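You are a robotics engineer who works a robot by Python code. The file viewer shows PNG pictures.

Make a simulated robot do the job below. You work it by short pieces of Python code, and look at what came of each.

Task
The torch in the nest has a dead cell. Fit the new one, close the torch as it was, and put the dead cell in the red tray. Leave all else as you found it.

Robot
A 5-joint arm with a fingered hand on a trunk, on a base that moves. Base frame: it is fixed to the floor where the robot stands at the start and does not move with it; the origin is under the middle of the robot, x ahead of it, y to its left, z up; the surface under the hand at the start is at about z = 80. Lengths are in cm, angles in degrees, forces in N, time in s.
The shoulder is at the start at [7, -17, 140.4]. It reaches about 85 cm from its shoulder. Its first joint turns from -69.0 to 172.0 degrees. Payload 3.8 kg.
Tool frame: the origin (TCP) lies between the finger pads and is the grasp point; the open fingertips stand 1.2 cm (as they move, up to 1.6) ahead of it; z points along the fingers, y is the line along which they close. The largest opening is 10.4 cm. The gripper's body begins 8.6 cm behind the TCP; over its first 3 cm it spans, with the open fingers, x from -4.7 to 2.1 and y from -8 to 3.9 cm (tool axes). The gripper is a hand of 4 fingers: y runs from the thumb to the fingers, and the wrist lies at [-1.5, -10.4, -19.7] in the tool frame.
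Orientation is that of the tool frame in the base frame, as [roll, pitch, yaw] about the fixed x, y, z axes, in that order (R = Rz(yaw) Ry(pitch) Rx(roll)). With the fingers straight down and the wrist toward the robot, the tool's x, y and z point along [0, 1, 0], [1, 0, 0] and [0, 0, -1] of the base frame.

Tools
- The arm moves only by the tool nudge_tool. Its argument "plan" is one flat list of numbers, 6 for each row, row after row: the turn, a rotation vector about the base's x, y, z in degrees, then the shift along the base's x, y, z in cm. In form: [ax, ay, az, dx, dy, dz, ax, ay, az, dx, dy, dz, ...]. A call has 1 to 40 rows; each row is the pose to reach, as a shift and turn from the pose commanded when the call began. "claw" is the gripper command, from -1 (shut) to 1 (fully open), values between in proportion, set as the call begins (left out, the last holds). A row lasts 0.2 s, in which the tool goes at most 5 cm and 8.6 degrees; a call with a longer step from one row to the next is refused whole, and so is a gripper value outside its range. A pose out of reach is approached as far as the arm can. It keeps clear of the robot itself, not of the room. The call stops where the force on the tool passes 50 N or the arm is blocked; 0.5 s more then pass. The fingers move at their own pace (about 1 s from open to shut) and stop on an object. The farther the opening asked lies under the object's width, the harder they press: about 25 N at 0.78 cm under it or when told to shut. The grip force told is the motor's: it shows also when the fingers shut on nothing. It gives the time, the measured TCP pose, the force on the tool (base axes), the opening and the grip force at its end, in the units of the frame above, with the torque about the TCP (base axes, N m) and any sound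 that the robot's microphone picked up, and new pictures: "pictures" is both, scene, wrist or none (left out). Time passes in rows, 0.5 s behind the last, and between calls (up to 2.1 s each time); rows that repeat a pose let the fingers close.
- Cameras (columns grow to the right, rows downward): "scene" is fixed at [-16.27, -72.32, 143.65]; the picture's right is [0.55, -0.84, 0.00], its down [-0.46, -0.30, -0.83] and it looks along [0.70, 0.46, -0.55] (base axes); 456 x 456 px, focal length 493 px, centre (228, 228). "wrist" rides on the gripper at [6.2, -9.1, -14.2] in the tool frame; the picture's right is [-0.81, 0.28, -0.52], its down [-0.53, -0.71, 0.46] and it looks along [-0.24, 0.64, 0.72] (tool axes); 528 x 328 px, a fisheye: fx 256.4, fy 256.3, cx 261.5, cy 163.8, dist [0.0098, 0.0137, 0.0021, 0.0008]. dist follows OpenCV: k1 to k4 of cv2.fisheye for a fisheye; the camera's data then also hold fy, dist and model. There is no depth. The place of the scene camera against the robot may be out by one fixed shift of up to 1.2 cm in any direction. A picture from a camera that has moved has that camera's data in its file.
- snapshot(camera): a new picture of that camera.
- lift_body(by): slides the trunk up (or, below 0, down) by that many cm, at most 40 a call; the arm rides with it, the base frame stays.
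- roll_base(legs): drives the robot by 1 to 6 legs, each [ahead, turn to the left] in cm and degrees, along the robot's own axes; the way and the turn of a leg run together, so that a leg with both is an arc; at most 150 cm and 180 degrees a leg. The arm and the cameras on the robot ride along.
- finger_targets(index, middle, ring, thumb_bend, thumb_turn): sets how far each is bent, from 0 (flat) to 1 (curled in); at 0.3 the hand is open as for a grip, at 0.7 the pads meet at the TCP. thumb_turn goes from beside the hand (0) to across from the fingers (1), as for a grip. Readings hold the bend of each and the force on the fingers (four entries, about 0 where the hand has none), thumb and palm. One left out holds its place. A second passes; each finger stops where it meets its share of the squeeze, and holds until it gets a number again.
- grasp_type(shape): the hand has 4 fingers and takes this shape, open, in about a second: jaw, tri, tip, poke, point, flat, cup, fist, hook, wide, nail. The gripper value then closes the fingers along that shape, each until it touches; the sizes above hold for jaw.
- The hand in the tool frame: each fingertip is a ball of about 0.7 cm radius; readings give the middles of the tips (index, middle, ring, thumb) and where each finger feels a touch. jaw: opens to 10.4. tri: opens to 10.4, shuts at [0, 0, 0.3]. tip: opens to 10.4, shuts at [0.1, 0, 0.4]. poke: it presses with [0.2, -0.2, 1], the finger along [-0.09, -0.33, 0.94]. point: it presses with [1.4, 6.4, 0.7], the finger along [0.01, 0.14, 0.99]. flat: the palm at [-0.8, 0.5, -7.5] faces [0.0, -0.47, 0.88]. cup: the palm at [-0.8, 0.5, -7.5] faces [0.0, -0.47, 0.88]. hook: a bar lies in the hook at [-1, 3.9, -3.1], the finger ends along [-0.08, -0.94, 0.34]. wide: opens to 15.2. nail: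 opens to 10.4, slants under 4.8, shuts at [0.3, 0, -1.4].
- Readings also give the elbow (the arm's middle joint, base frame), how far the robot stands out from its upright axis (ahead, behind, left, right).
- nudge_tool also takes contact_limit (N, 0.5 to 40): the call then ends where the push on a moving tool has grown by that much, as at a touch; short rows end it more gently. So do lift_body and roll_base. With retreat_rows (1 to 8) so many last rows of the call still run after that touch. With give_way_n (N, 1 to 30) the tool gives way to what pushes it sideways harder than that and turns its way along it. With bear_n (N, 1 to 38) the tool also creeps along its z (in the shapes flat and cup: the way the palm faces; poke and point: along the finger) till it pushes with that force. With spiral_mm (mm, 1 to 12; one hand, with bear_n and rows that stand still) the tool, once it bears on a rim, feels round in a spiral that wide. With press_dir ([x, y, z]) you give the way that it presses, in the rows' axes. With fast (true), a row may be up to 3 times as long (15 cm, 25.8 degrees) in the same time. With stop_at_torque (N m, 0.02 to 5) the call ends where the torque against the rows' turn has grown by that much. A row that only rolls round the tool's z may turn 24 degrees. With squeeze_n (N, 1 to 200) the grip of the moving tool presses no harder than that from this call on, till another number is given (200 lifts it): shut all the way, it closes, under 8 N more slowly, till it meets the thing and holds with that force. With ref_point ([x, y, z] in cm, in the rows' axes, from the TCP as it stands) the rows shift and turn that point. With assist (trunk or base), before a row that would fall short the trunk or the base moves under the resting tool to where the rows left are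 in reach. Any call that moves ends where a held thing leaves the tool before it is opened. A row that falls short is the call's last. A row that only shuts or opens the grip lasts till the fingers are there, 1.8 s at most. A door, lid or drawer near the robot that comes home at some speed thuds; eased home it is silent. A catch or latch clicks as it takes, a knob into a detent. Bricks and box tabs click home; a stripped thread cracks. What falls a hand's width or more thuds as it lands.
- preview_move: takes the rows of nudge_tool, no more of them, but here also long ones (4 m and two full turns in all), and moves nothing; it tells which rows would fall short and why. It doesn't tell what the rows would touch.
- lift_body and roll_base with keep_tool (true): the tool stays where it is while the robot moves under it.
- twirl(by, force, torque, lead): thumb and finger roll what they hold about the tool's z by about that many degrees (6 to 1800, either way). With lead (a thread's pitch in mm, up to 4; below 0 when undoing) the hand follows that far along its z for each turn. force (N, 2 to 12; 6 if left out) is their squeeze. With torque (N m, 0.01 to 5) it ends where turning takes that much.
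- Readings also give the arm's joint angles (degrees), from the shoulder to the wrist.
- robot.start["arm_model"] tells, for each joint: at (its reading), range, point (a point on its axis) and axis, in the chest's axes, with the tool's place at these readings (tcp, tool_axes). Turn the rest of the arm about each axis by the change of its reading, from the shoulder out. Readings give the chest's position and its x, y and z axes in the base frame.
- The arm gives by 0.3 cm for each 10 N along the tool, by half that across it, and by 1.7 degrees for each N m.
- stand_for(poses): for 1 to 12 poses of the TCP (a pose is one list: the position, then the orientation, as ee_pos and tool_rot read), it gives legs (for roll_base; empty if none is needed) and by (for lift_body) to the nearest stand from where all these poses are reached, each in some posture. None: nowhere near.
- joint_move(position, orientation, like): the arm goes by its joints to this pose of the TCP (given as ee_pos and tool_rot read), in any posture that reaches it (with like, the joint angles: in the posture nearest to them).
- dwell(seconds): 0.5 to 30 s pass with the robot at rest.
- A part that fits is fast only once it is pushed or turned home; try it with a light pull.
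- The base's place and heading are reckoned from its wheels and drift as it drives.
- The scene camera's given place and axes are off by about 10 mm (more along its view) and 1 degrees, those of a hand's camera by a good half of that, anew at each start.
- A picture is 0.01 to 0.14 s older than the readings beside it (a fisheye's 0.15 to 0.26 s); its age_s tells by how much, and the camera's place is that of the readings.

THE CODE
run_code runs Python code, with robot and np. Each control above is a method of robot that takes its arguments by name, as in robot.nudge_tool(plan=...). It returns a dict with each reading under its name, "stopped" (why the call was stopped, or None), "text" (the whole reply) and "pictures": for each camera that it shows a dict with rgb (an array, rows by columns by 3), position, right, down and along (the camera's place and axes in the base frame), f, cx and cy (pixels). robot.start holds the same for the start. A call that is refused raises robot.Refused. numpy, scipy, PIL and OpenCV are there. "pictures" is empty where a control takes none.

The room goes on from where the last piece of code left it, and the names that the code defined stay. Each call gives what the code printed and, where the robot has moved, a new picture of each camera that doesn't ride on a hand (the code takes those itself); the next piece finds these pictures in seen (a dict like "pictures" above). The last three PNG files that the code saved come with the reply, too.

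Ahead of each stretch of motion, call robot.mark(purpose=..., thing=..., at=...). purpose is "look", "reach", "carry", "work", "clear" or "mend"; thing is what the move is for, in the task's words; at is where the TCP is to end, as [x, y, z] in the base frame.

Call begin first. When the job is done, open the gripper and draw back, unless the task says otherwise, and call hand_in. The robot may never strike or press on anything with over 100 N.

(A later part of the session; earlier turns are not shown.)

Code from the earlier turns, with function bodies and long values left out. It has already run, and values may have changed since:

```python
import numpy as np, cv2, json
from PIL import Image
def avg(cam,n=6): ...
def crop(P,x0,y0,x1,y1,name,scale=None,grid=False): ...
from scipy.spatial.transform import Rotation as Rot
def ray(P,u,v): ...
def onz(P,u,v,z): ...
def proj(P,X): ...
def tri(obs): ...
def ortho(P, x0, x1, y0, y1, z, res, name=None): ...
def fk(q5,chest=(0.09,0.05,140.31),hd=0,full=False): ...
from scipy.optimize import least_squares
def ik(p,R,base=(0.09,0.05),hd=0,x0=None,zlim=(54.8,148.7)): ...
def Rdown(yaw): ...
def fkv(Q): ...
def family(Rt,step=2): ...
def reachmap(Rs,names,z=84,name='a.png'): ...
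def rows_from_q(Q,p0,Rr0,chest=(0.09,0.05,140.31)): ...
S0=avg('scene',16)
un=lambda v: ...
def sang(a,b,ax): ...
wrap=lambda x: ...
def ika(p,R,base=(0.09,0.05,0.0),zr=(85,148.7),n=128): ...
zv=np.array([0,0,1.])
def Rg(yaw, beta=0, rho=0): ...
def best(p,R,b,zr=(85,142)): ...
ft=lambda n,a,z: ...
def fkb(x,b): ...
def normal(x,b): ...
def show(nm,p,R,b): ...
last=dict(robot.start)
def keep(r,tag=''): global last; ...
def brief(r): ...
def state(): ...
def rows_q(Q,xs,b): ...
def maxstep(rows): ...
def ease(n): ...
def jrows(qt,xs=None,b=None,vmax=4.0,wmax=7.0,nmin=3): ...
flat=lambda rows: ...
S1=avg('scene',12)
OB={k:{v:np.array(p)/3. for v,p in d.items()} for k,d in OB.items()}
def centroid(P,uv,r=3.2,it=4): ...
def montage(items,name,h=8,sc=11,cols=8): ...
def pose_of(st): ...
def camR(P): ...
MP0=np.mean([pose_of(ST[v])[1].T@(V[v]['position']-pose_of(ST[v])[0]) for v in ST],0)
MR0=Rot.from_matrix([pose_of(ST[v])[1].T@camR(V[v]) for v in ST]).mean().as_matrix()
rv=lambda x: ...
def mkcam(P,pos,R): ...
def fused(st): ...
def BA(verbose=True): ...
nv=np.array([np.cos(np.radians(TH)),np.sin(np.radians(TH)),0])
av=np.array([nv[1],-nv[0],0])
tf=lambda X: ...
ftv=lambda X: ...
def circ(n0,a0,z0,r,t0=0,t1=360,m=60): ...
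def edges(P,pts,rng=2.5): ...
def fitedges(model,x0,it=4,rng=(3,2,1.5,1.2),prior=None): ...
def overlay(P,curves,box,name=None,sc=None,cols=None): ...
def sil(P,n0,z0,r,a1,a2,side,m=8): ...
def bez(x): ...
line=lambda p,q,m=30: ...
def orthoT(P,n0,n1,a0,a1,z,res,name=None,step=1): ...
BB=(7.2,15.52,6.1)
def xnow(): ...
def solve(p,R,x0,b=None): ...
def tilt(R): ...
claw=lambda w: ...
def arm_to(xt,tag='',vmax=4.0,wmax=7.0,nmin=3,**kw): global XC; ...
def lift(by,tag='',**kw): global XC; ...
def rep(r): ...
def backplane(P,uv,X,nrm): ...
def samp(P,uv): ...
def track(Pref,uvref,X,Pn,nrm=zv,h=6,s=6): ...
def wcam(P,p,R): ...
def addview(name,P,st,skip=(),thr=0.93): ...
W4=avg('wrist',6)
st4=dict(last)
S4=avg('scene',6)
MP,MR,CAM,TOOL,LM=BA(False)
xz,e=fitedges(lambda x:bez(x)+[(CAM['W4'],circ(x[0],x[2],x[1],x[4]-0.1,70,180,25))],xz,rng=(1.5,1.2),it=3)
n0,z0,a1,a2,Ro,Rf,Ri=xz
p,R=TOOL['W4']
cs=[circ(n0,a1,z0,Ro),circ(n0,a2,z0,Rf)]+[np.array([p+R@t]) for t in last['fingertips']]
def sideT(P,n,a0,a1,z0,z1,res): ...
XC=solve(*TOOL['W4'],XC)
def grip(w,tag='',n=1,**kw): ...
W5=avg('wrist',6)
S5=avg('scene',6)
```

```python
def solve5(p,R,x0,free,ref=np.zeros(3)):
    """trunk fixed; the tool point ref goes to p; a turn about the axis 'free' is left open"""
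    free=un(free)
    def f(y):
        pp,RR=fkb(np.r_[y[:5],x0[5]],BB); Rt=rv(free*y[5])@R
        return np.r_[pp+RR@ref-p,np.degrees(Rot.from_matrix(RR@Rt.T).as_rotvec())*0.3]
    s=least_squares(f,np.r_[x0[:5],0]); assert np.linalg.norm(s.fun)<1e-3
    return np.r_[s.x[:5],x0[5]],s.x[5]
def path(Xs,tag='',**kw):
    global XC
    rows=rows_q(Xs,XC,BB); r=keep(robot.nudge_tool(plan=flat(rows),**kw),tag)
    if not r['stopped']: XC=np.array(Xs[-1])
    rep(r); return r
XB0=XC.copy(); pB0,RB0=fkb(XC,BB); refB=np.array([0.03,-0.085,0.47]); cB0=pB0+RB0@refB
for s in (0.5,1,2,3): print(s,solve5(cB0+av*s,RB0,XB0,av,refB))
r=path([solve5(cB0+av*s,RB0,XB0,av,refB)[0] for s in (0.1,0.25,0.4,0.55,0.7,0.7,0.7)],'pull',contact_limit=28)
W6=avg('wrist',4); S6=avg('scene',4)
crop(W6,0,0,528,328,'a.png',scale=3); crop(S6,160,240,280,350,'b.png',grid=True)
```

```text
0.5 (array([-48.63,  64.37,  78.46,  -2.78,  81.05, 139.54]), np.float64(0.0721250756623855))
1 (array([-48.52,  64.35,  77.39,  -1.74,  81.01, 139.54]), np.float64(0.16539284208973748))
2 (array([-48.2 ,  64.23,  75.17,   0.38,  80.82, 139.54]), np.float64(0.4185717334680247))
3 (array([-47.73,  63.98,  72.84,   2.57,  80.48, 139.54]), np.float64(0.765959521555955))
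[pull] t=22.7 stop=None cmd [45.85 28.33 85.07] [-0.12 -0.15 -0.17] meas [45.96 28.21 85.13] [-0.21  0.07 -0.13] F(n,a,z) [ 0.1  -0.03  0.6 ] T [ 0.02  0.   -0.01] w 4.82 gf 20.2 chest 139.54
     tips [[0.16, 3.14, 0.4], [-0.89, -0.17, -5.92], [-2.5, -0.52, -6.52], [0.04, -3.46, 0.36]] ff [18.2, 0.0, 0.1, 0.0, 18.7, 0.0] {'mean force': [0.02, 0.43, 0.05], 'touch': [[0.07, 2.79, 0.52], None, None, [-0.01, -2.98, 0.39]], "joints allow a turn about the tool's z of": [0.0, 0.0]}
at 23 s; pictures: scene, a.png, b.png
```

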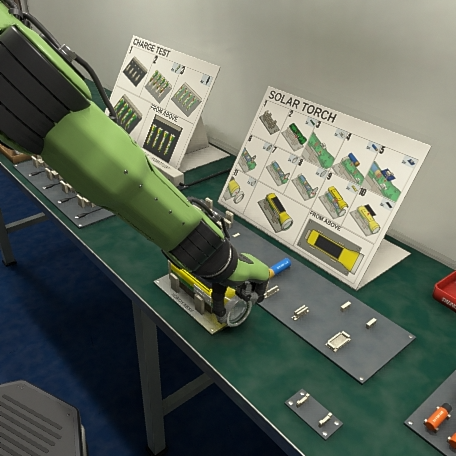

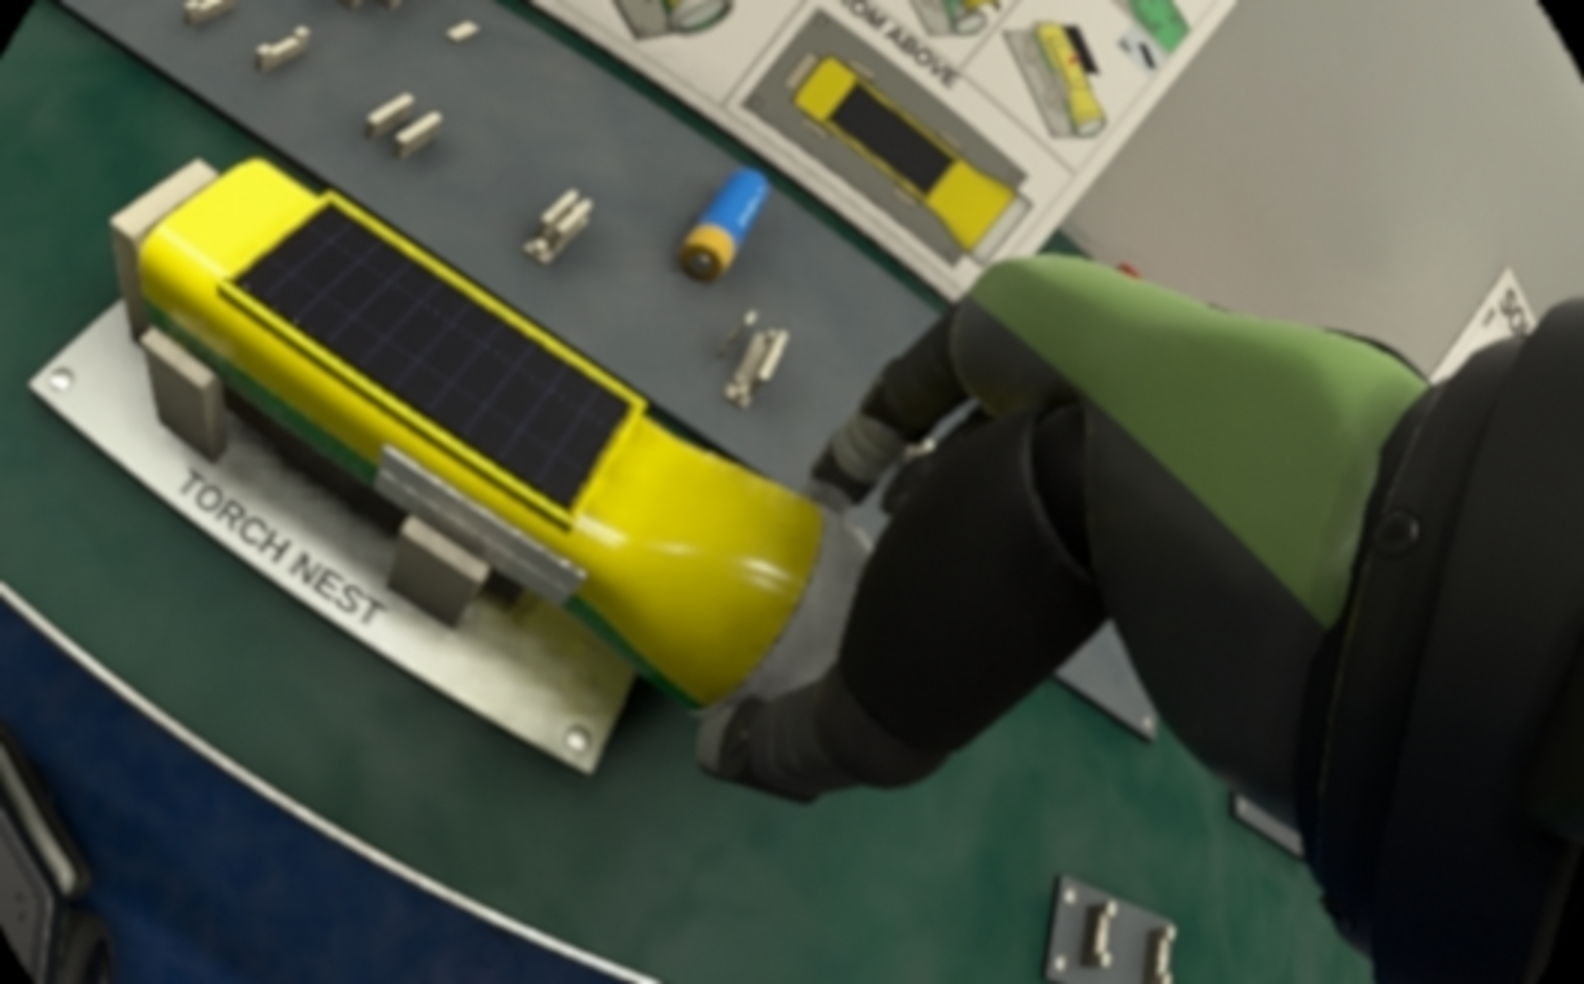

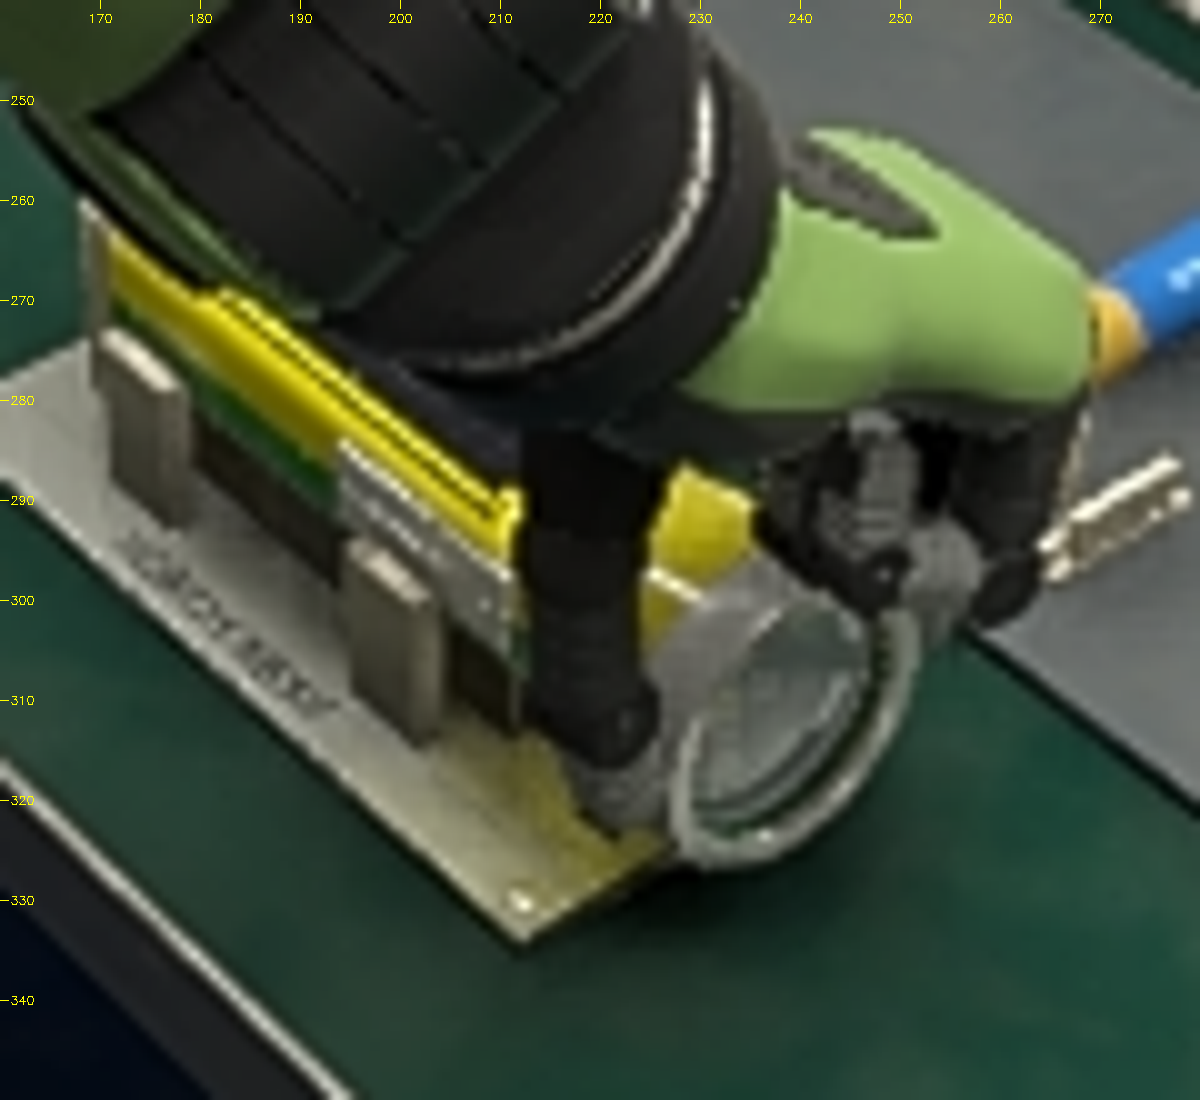

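```python
def deconv(P,sig=1.0,k=0.003):
    im=(P['f32']/255)**2.2; pad=16; im=np.pad(im,((pad,pad),(pad,pad),(0,0)),mode='reflect'); H,Wd=im.shape[:2]
    fy=np.fft.fftfreq(H)[:,None]; fx=np.fft.rfftfreq(Wd)[None,:]; G=np.exp(-2*np.pi**2*sig**2*(fx**2+fy**2))
    im=im**(1/2.2)
    out=np.stack([np.fft.irfft2(np.fft.rfft2(im[:,:,c])*G*(1+k)/(G**2+k),(H,Wd)) for c in range(3)],-1)[pad:-pad,pad:-pad]*255
    Q=dict(P); Q['f32']=out.astype(np.float32); Q['rgb']=out.clip(0,255).astype(np.uint8); return Q
# card plane
ctr,_=tri([(CAM['W2'],1211/3,78/3),(CAM['W0'],862/3,15/3),(CAM['S'],432,145)]); print(tf(ctr))
cbl,cbr=LM['card_bl'],LM['card_br']; cu=un(cbr-cbl); cv_=ctr-cbr; cv_=un(cv_-cu*(cv_@cu)); print(tf(cv_),np.linalg.norm(ctr-cbr))
def cardT(P,u0,u1,v0,v1,res):
    U,Vv=np.meshgrid(u0+(np.arange(int((u1-u0)*res))+.5)/res,v1-(np.arange(int((v1-v0)*res))+.5)/res)
    uv=proj(P,cbl+np.outer(U.ravel(),cu)+np.outer(Vv.ravel(),cv_)).astype(np.float32)-0.5
    return cv2.remap(P['rgb'],uv[:,0].reshape(U.shape),uv[:,1].reshape(U.shape),cv2.INTER_LANCZOS4)
Sc=lambda P:mkcam(P,CAM['S']['position'],camR(CAM['S']))
Image.fromarray(np.hstack([cardT(P,0,10,0,10,50) for P in (Sc(S0),deconv(CAM['W2'],1.1,0.002),deconv(CAM['W0'],1.1,0.002))])).save('a.png')
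Image.fromarray(cardT(Sc(S1),0,42,0,30,35)).save('b.png')
W6=avg('wrist',24)
def locate(P,st,skip=('p_',),thr=0.88,verbose=True):
    p,R=fused(st); Pn=wcam(P,p,R); obs=[]
    for k in OB:
        if k.startswith(skip): continue
        refs=[v for v in OB[k] if v!='S' and v in CAM]
        if not refs: continue
        v=min(refs,key=lambda v:np.linalg.norm(CAM[v]['position']-Pn['position'])); uv,c=track(CAM[v],OB[k][v],LM[k],Pn)
        if c>thr: obs.append((k,uv+proj(CAM[v],LM[k])[0]-OB[k][v]))
    def res(d): 
        C=wcam(P,p+d[:3],rv(d[3:])@R); return np.r_[np.ravel([(proj(C,LM[k])[0]-uv)/0.25 for k,uv in obs]),d/[.1,.1,.1,.2,.2,.2]]
    s=least_squares(res,np.zeros(6),loss='soft_l1'); p,R=p+s.x[:3],rv(s.x[3:])@R
    if verbose: print('locate',len(obs),'pts rms %.2f'%(0.25*np.sqrt(np.mean(s.fun[:-6]**2))),tf(p),tilt(R))
    return wcam(P,p,R),p,R
C6,p6,R6=locate(W6,last)
Image.fromarray(np.vstack([sideT(deconv(C6,1.0,0.001),43.55,18,24.5,83,86,200),sideT(Sc(S0),43.55,17.3,23.8,83,86,200)])).save('c.png')
```

```text
[ 85.99  35.32 106.42]
[0.5  0.   0.86] 30.299551902979815
locate 12 pts rms 0.12 [45.9  28.25 85.08] [-0.2  -0.11 -0.19]
at 23 s; pictures: a.png, b.png, c.png
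```

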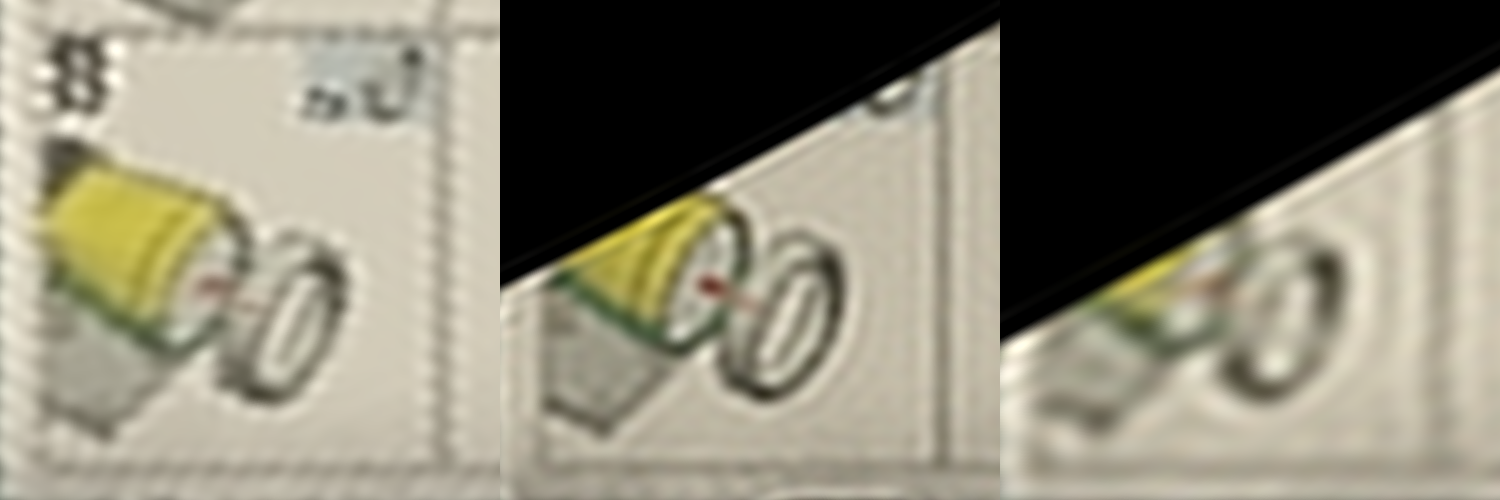

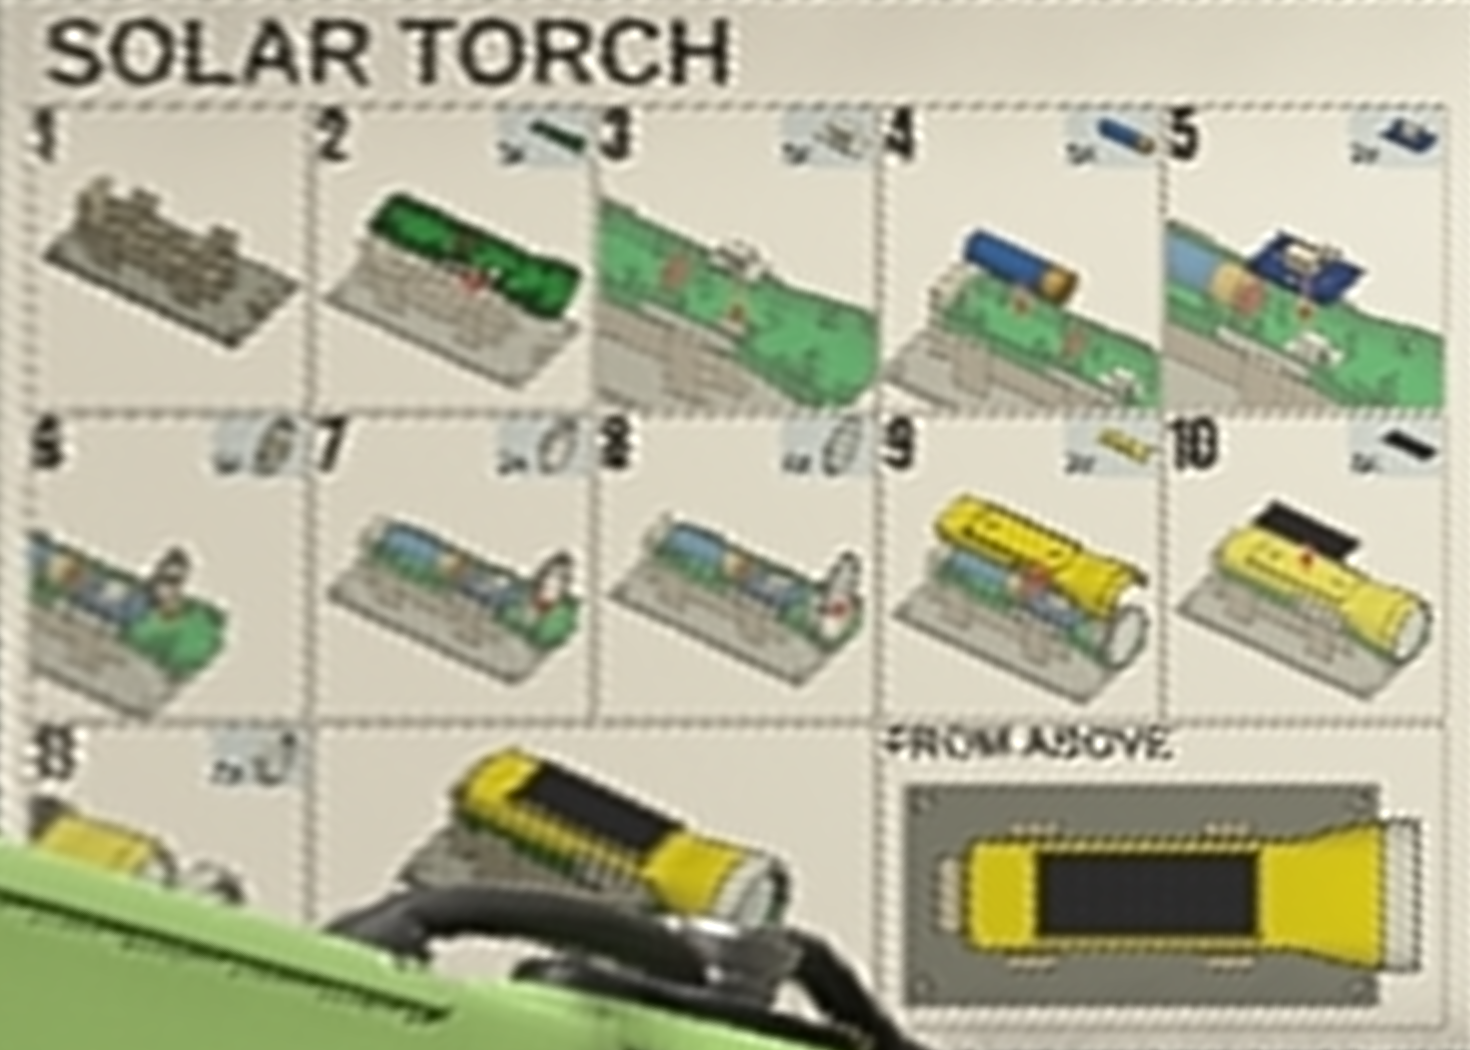

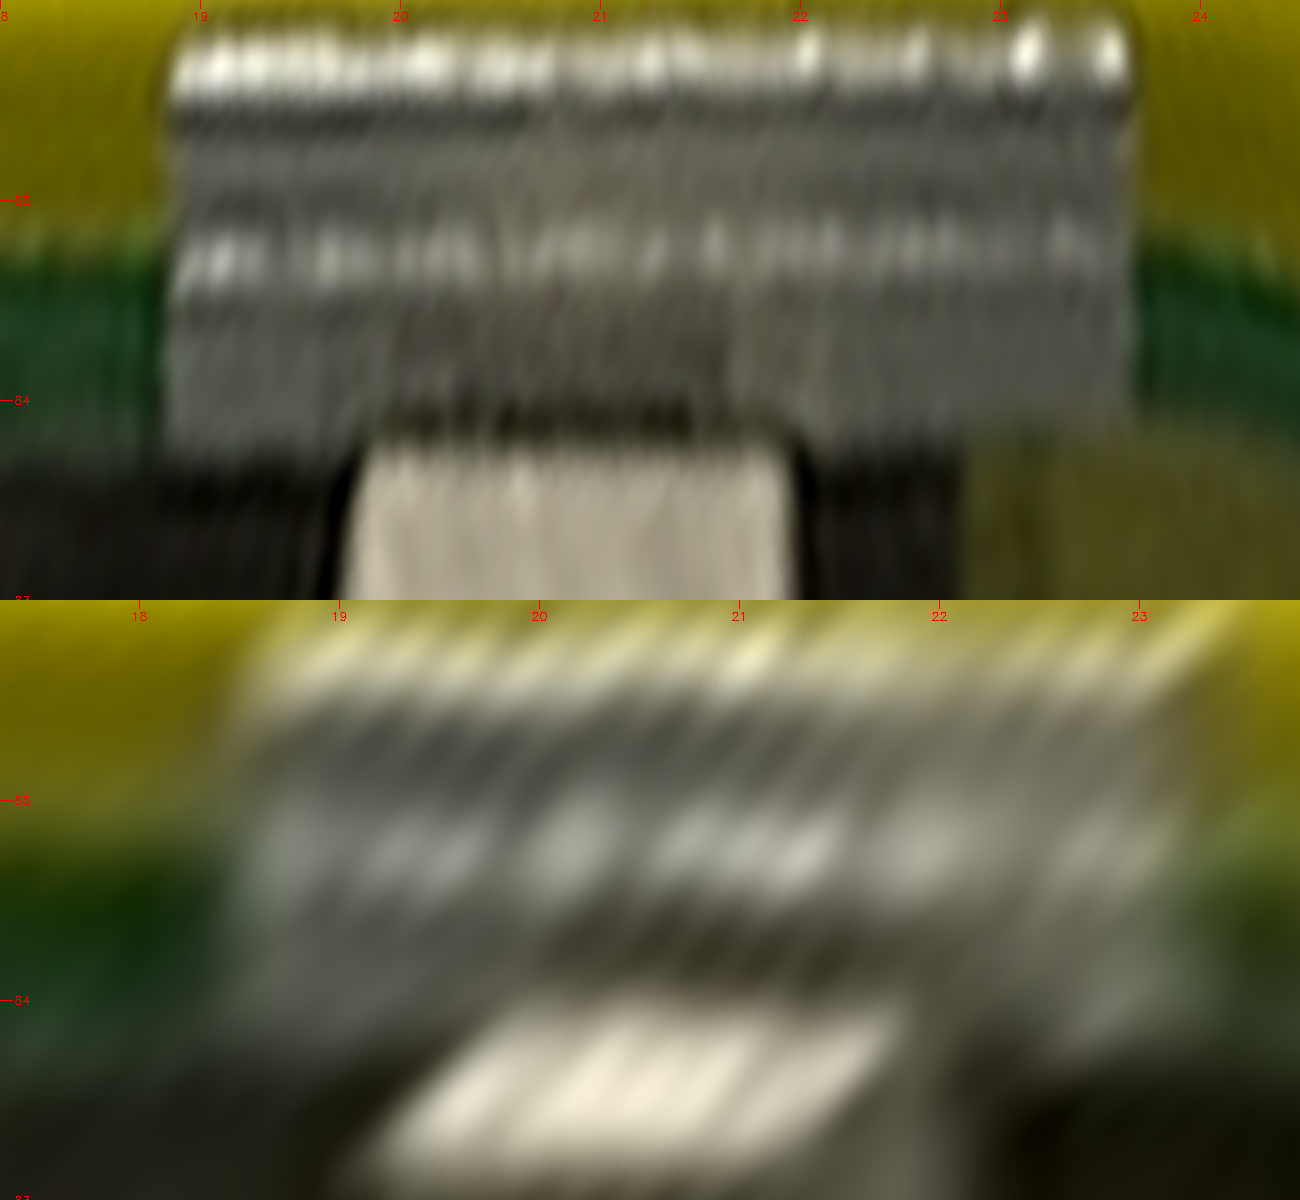

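```python
def box(n0,n1,a0,a1,z0,z1):
    L=[]
    for z in (z0,z1):
        L+=[line([n0,a0,z],[n1,a0,z],5),line([n1,a0,z],[n1,a1,z],5),line([n1,a1,z],[n0,a1,z],5),line([n0,a1,z],[n0,a0,z],5)]
    L+=[line([n,a,z0],[n,a,z1],5) for n in(n0,n1) for a in(a0,a1)]
    return L
def posts(x):
    no,ni,zt,a0,a1,b0,b1=x; L=[]
    for C in (CAM['W4'],C6,CAM['W3'],CAM['S']):
        for s,e in ((a0,a1),(b0,b1)):
            L+=[(C,line([no,s+.3,zt],[no,e-.3,zt],8)),(C,line([ni,s+.3,zt],[ni,e-.3,zt],8)),(C,line([no,s+.3,80.4],[no,e-.3,80.4],8)),(C,line([no,s,81],[no,s,zt-.3],8))]
            if C is not CAM['S']: L+=[(C,line([no+.15,e,zt],[ni-.15,e,zt],3))]
    return L
xp,e=fitedges(posts,[43.05,43.6,83.6,12.2,14.2,19.8,21.8],rng=(2,1.5,1,1)); print(xp,e)
no,ni,zt,a0,a1_,b0,b1=xp; cs=box(no,ni,a0,a1_,80.4,zt)+box(no,ni,b0,b1,80.4,zt)
overlay(deconv(C6,0.8,0.01),cs,(25,40,205,225),'a.png'); overlay(CAM['S'],cs,(160,250,225,325),'b.png'); overlay(deconv(CAM['W3'],0.9,0.01),cs,(50,115,180,245),'c.png');
```

```text
[43.   43.46 83.92 12.31 14.31 19.9  21.95] 0.2741365651925242
at 23 s; pictures: a.png, b.png, c.png
```

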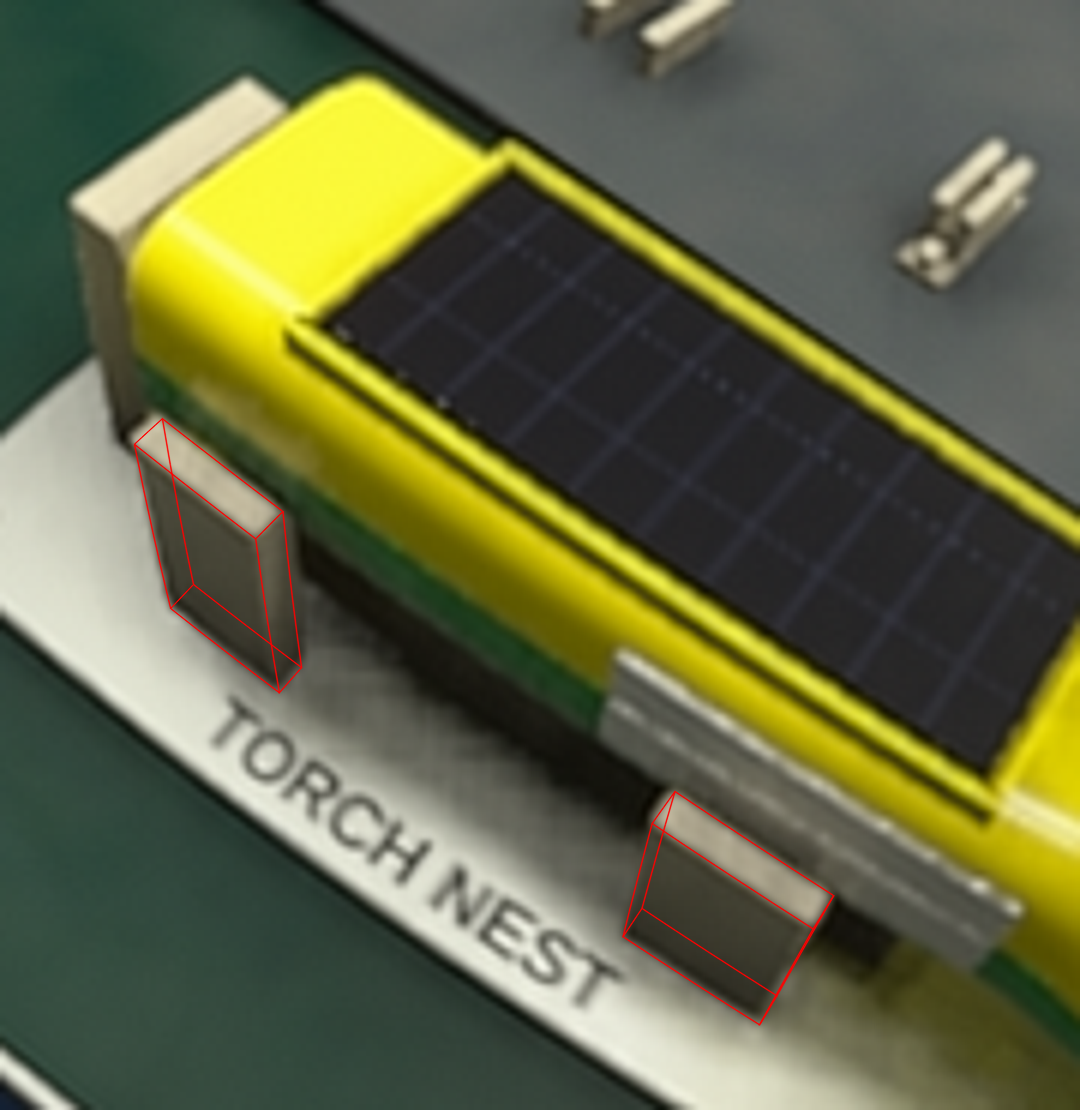

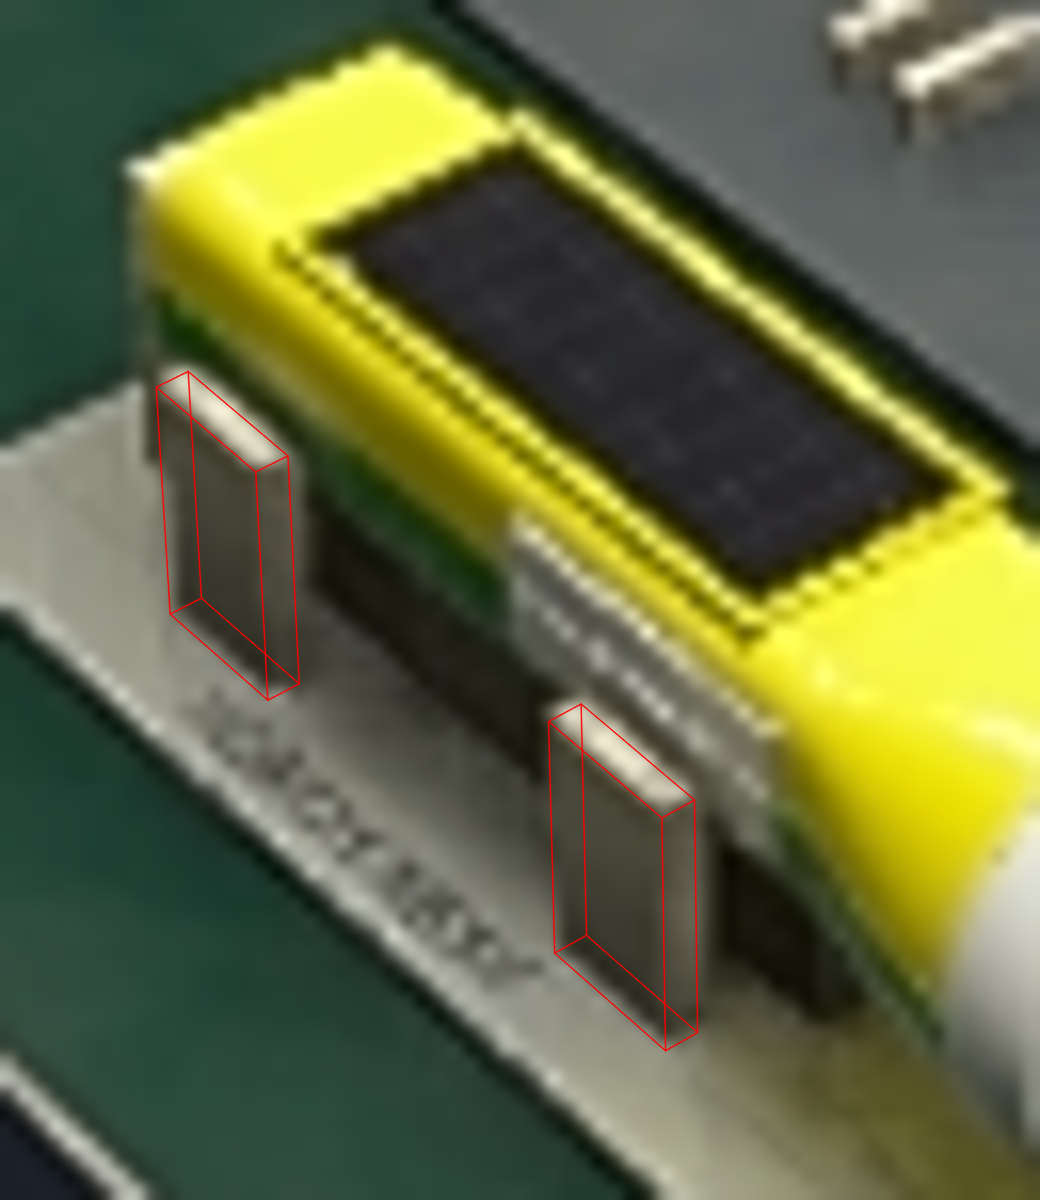

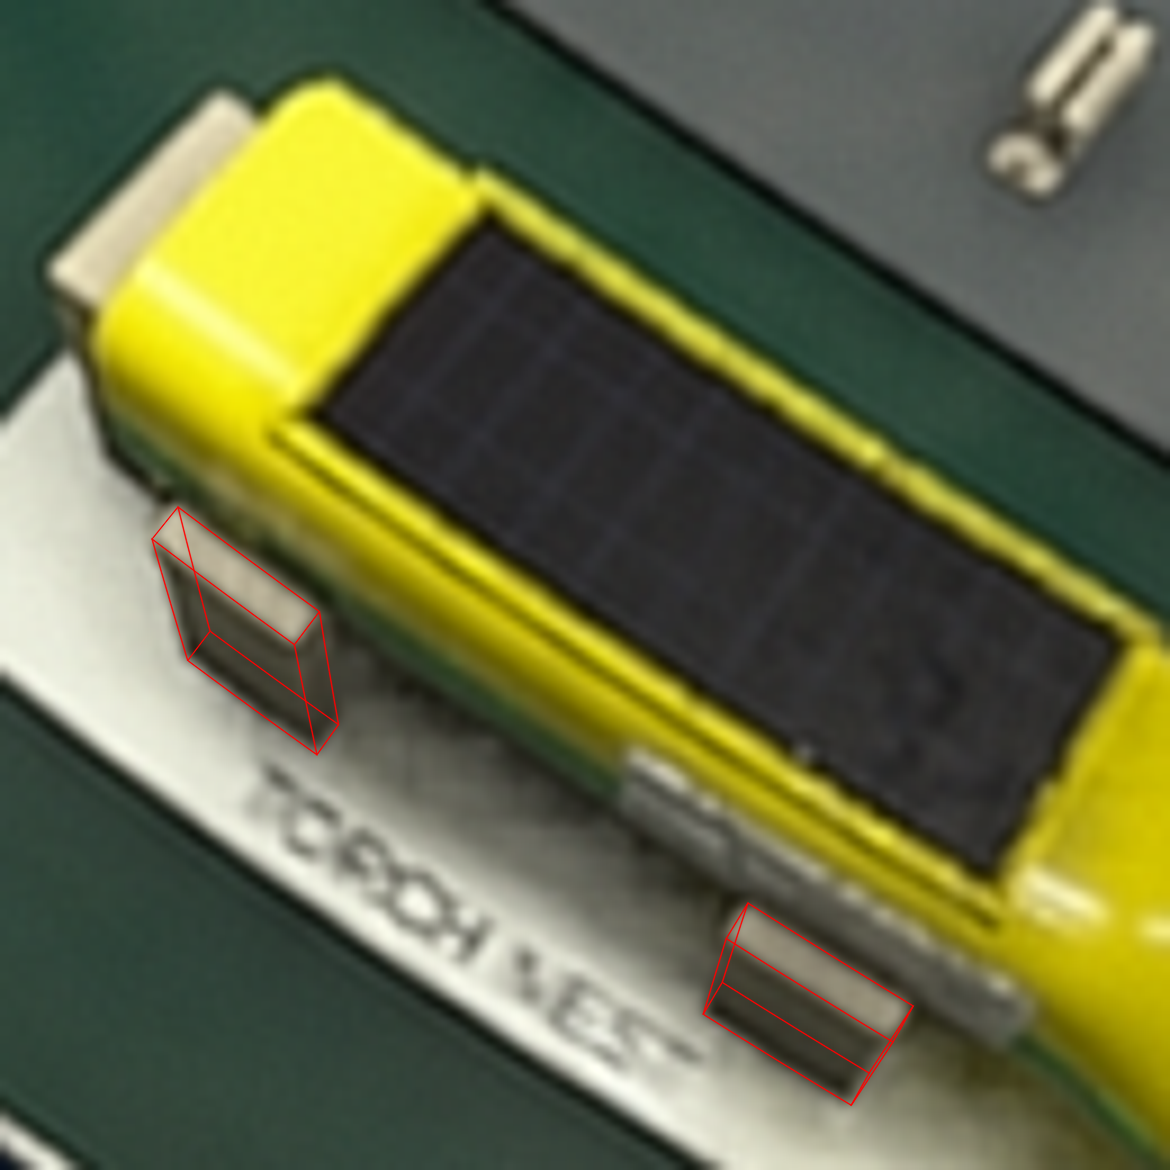

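```python
def ringpose(da,dn,yaw,dz=0,x0=None):
    return solve5(cB0+av*da+nv*dn+zv*dz,rv([0,0,yaw])@RB0,XB0 if x0 is None else x0,av,refB)
for a in ((0.7,0.45,1.2),(0.7,0.8,1.4),(0.7,-0.45,-1.2)): print(a,ringpose(*a))
r=path([ringpose(0.7,0.45*s,1.2*s)[0] for s in (0.3,0.7,1,1,1,1)],'lean')
W7=avg('wrist',4); C7,p7,R7=locate(W7,last); crop(W7,0,30,330,290,'a.png',scale=4)
```

```text
(0.7, 0.45, 1.2) (array([-47.55,  63.8 ,  76.98,  -0.9 ,  79.3 , 139.54]), np.float64(1.0061009714320184))
(0.7, 0.8, 1.4) (array([-46.8 ,  63.41,  76.46,  -0.5 ,  78.59, 139.54]), np.float64(1.5973332474384419))
(0.7, -0.45, -1.2) (array([-49.61,  64.91,  79.06,  -3.79,  82.75, 139.54]), np.float64(-0.754288200736203))
[lean] t=24.0 stop=None cmd [46.29 28.33 85.07] [-1.02 -0.16 -1.37] meas [46.25 28.32 85.12] [-1.02  0.01 -1.36] F(n,a,z) [-2.47 -0.66  0.1 ] T [-0.02 -0.06  0.01] w 4.76 gf 20.0 chest 139.52
     tips [[0.16, 3.14, 0.4], [-0.89, -0.17, -5.92], [-2.5, -0.52, -6.52], [0.04, -3.46, 0.36]] ff [17.7, 0.0, 0.0, 0.1, 20.3, 0.0] {'mean force': [-2.05, 0.4, 0.3], 'touch': [[0.05, 2.67, 0.49], None, None, [0.09, -3.0, 0.4]], "joints allow a turn about the tool's z of": [0.0, 0.0]}
locate 11 pts rms 0.11 [46.21 28.29 85.08] [-1.04 -0.06 -1.42]
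at 24 s; pictures: scene, a.png
```

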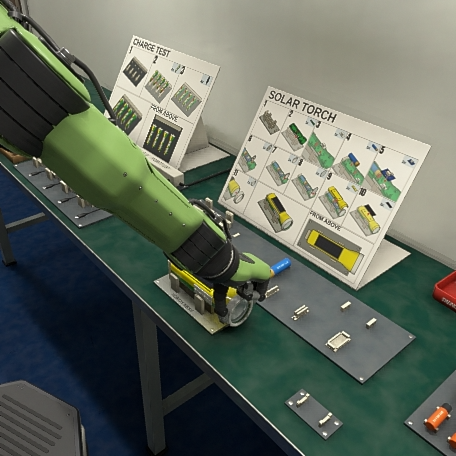

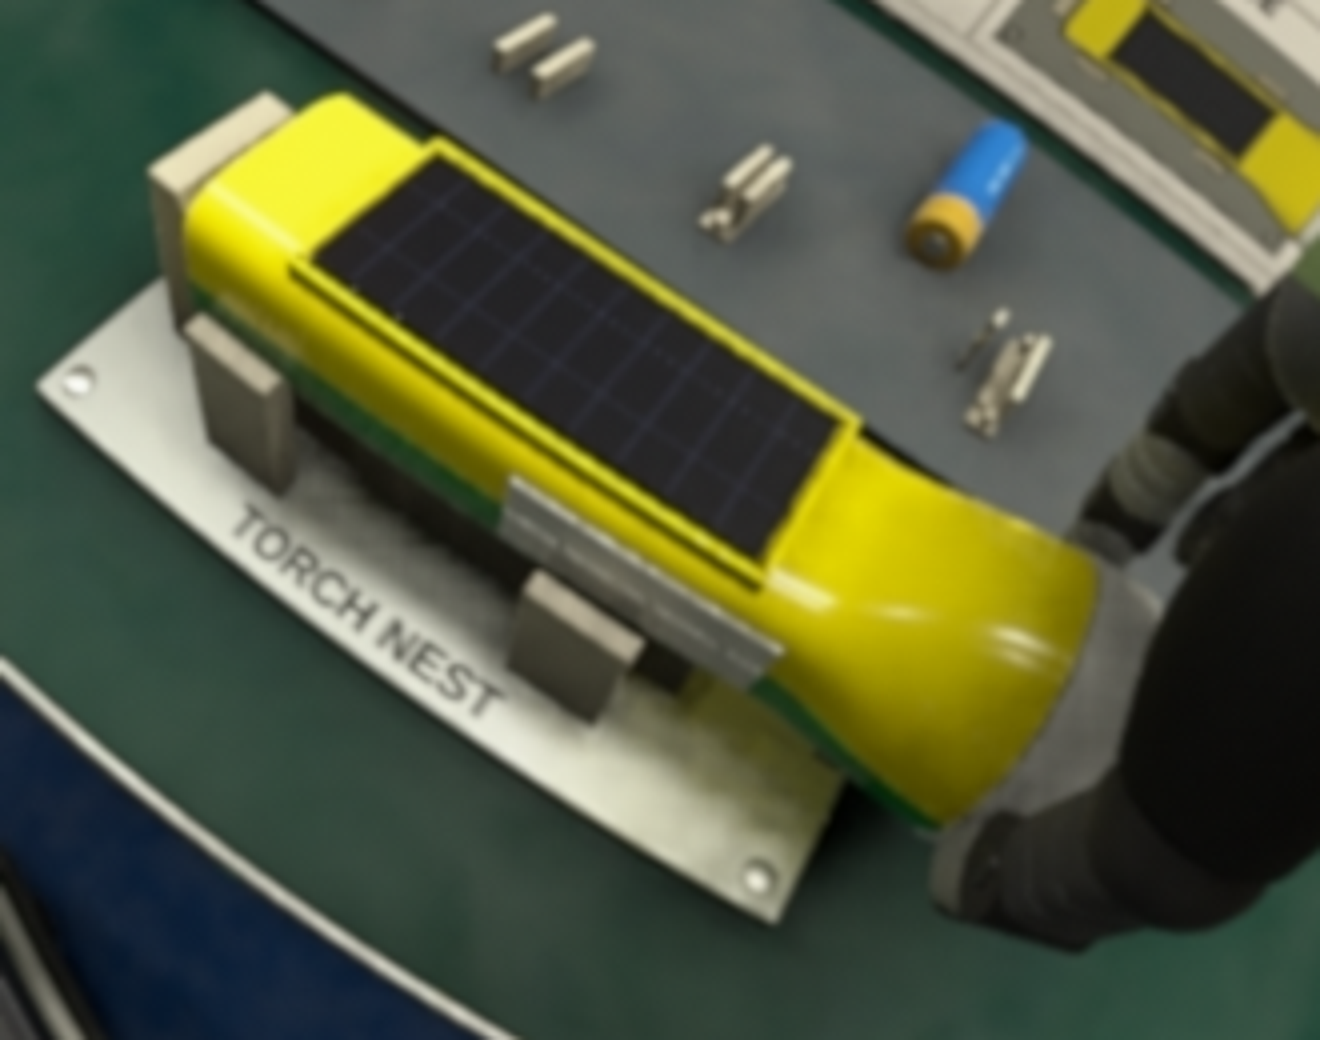

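```python
def shot(name='a.png',box=(0,30,330,290),sc=4,n=4,skip=('p_',)):
    P=avg('wrist',n); C,p,R=locate(P,last,skip=skip); crop(P,*box,name,scale=sc); return C,p,R
def panel(C):
    out=[]
    for k in ('p_nl','p_fl','p_nr'):
        Cs=C
        best_=(None,0)
        for da in (0,0.6,1.2,1.8):
            X=LM[k]+av*da
            Pref=dict(CAM['W4']); Pref['position']=CAM['W4']['position']+av*da
            uv,c=track(Pref,OB[k]['W4'],X,C,s=5)
            if c>best_[1]: best_=(uv,c)
        out.append(tf(onz(C,*best_[0],LM[k][2])-onz(CAM['W4'],*OB[k]['W4'],LM[k][2]))[:2] if best_[1]>0.85 else np.array([np.nan]*2))
    print('panel corners shifted (n,a):',*out); return out
panel(C6);panel(C7)
r=path([ringpose(0.7,0.45+0.4*s,1.2+0.2*s)[0] for s in (0.3,0.7,1,1,1,1)],'lean2')
fn=-tf(r['mean force'])[0]
if fn<16:
    r=path([ringpose(0.7+0.4*s,0.85,1.4)[0] for s in (0.25,0.5,0.75,1,1,1,1)],'pull2'); print(tf(r['mean force']))
C8,p8,R8=shot(); panel(C8)
```

```text
panel corners shifted (n,a): [-0.04  0.62] [-0.03  0.61] [0.02 0.63]
panel corners shifted (n,a): [-0.1   0.72] [-0.08  0.62] [0.14 0.73]
[lean2] t=25.3 stop=None cmd [46.69 28.33 85.07] [-1.69 -0.17 -1.57] meas [46.49 28.35 85.03] [-1.58 -0.12 -1.42] F(n,a,z) [-6.83  1.18  0.9 ] T [ 0.01 -0.15  0.06] w 4.73 gf 20.1 chest 139.51
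     tips [[0.18, 2.89, 0.46], [-0.89, -0.17, -5.92], [-2.5, -0.52, -6.52], [0.06, -3.74, 0.28]] ff [15.2, 0.1, 0.0, 0.0, 22.1, 0.0] {'mean force': [-5.68, 1.38, 1.46], 'touch': [[0.11, 2.51, 0.53], None, None, [0.12, -3.26, 0.36]], "joints allow a turn about the tool's z of": [0.0, 0.0]}
[pull2] t=26.8 stop=None cmd [46.69 28.73 85.07] [-1.79 -0.17 -1.57] meas [46.4  28.58 85.14] [-1.7   0.12 -1.62] F(n,a,z) [-6.57 -3.46  0.4 ] T [ 0.01 -0.09  0.07] w 4.73 gf 19.8 chest 139.65
     tips [[0.18, 2.89, 0.46], [-0.89, -0.17, -5.92], [-2.5, -0.52, -6.52], [0.18, -3.72, 0.32]] ff [15.6, 0.1, 0.0, 0.0, 22.0, 0.0] {'mean force': [-4.36, 4.23, 0.85], 'touch': [[0.25, 2.49, 0.51], None, None, [0.24, -3.2, 0.4]], "joints allow a turn about the tool's z of": [0.0, 0.0]}
[-5.34 -2.9   0.85]
locate 11 pts rms 0.15 [46.41 28.64 85.06] [-1.69  0.04 -1.64]
panel corners shifted (n,a): [-0.07  0.83] [-0.    0.71] [nan nan]
at 27 s; pictures: scene, a.png
```

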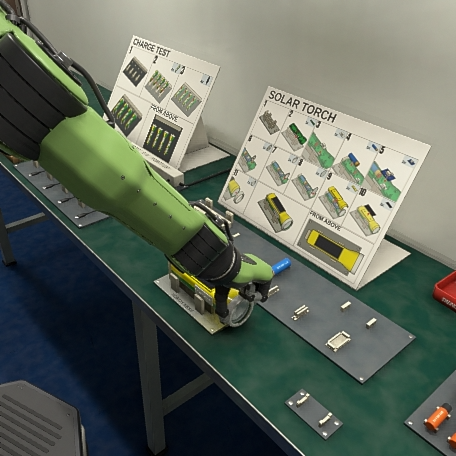

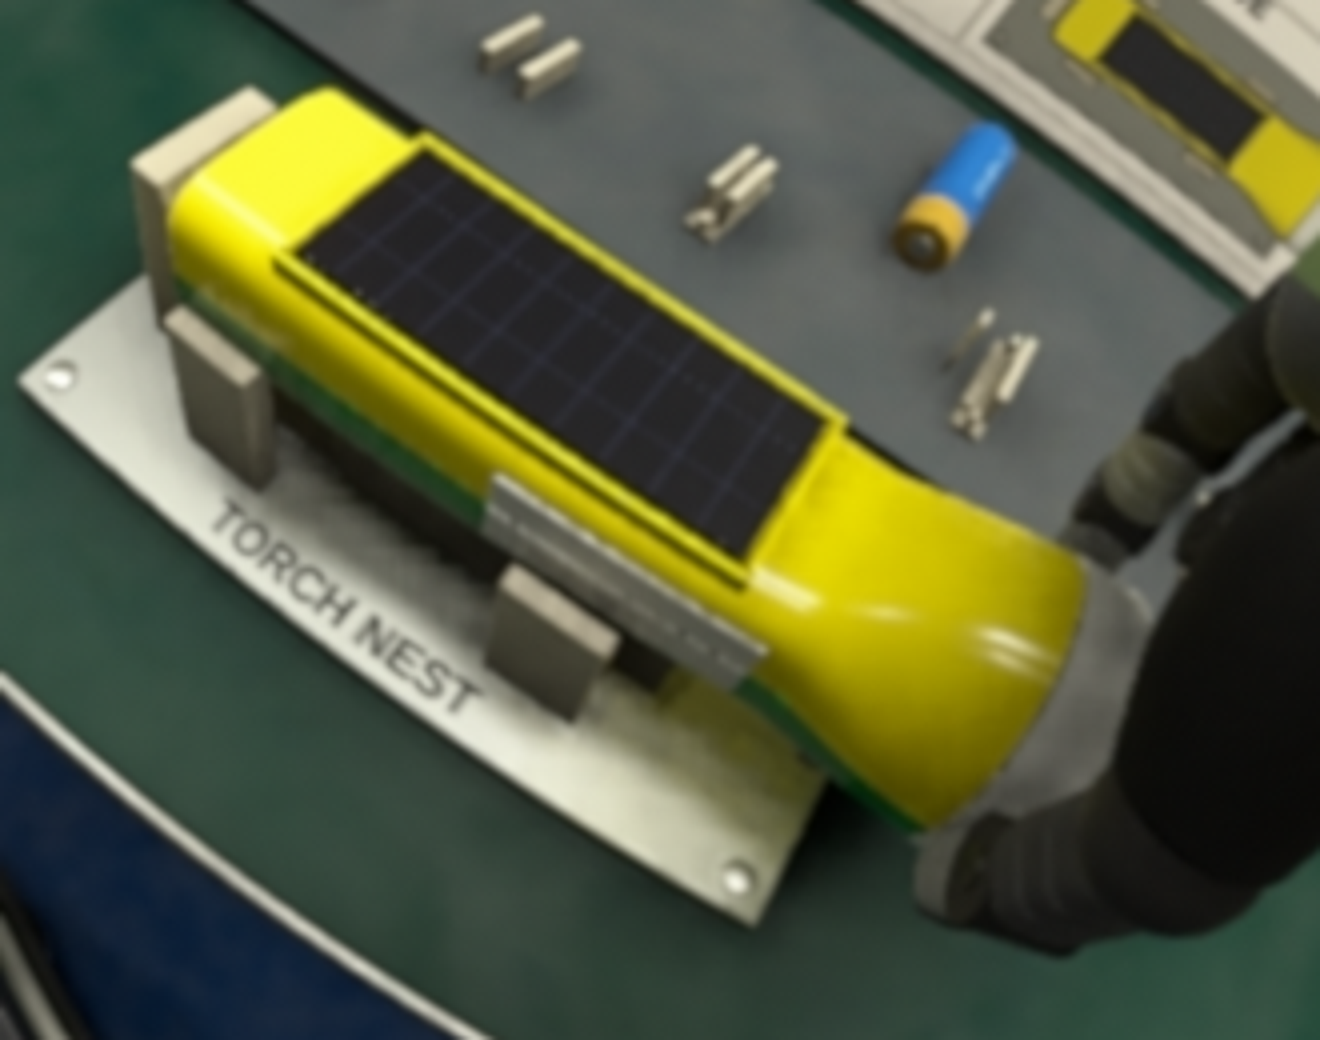

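```python
r=path([ringpose(1.1,0.85+0.4*s,1.4)[0] for s in (0.4,0.8,1)]+[ringpose(1.1+0.5*s,1.25,1.4)[0] for s in (0.25,0.5,0.75,1,1,1,1)],'pull3'); print(tf(r['mean force']))
C9,p9,R9=shot(); panel(C9)
```

```text
[pull3] t=29.1 stop=None cmd [47.08 29.23 85.08] [-2.58 -0.18 -1.57] meas [46.8  29.13 85.18] [-1.99  0.11 -1.52] F(n,a,z) [-8.68 -3.18  0.2 ] T [-0.   -0.09  0.04] w 4.74 gf 20.3 chest 139.36
     tips [[0.07, 2.61, 0.47], [-0.89, -0.17, -5.92], [-2.5, -0.52, -6.52], [0.27, -3.94, 0.24]] ff [13.2, 0.0, 0.1, 0.0, 21.9, 0.0] {'mean force': [-7.62, 5.17, 0.4], 'touch': [[0.05, 2.19, 0.49], None, None, [0.29, -3.48, 0.34]], "joints allow a turn about the tool's z of": [0.0, 0.0], 'heard': 'pop'}
[-8.73 -2.93  0.4 ]
locate 10 pts rms 0.13 [46.81 29.19 85.06] [-2.08  0.04 -1.61]
panel corners shifted (n,a): [-0.02  0.85] [-0.03  0.77] [nan nan]
at 29 s; pictures: scene, a.png
```

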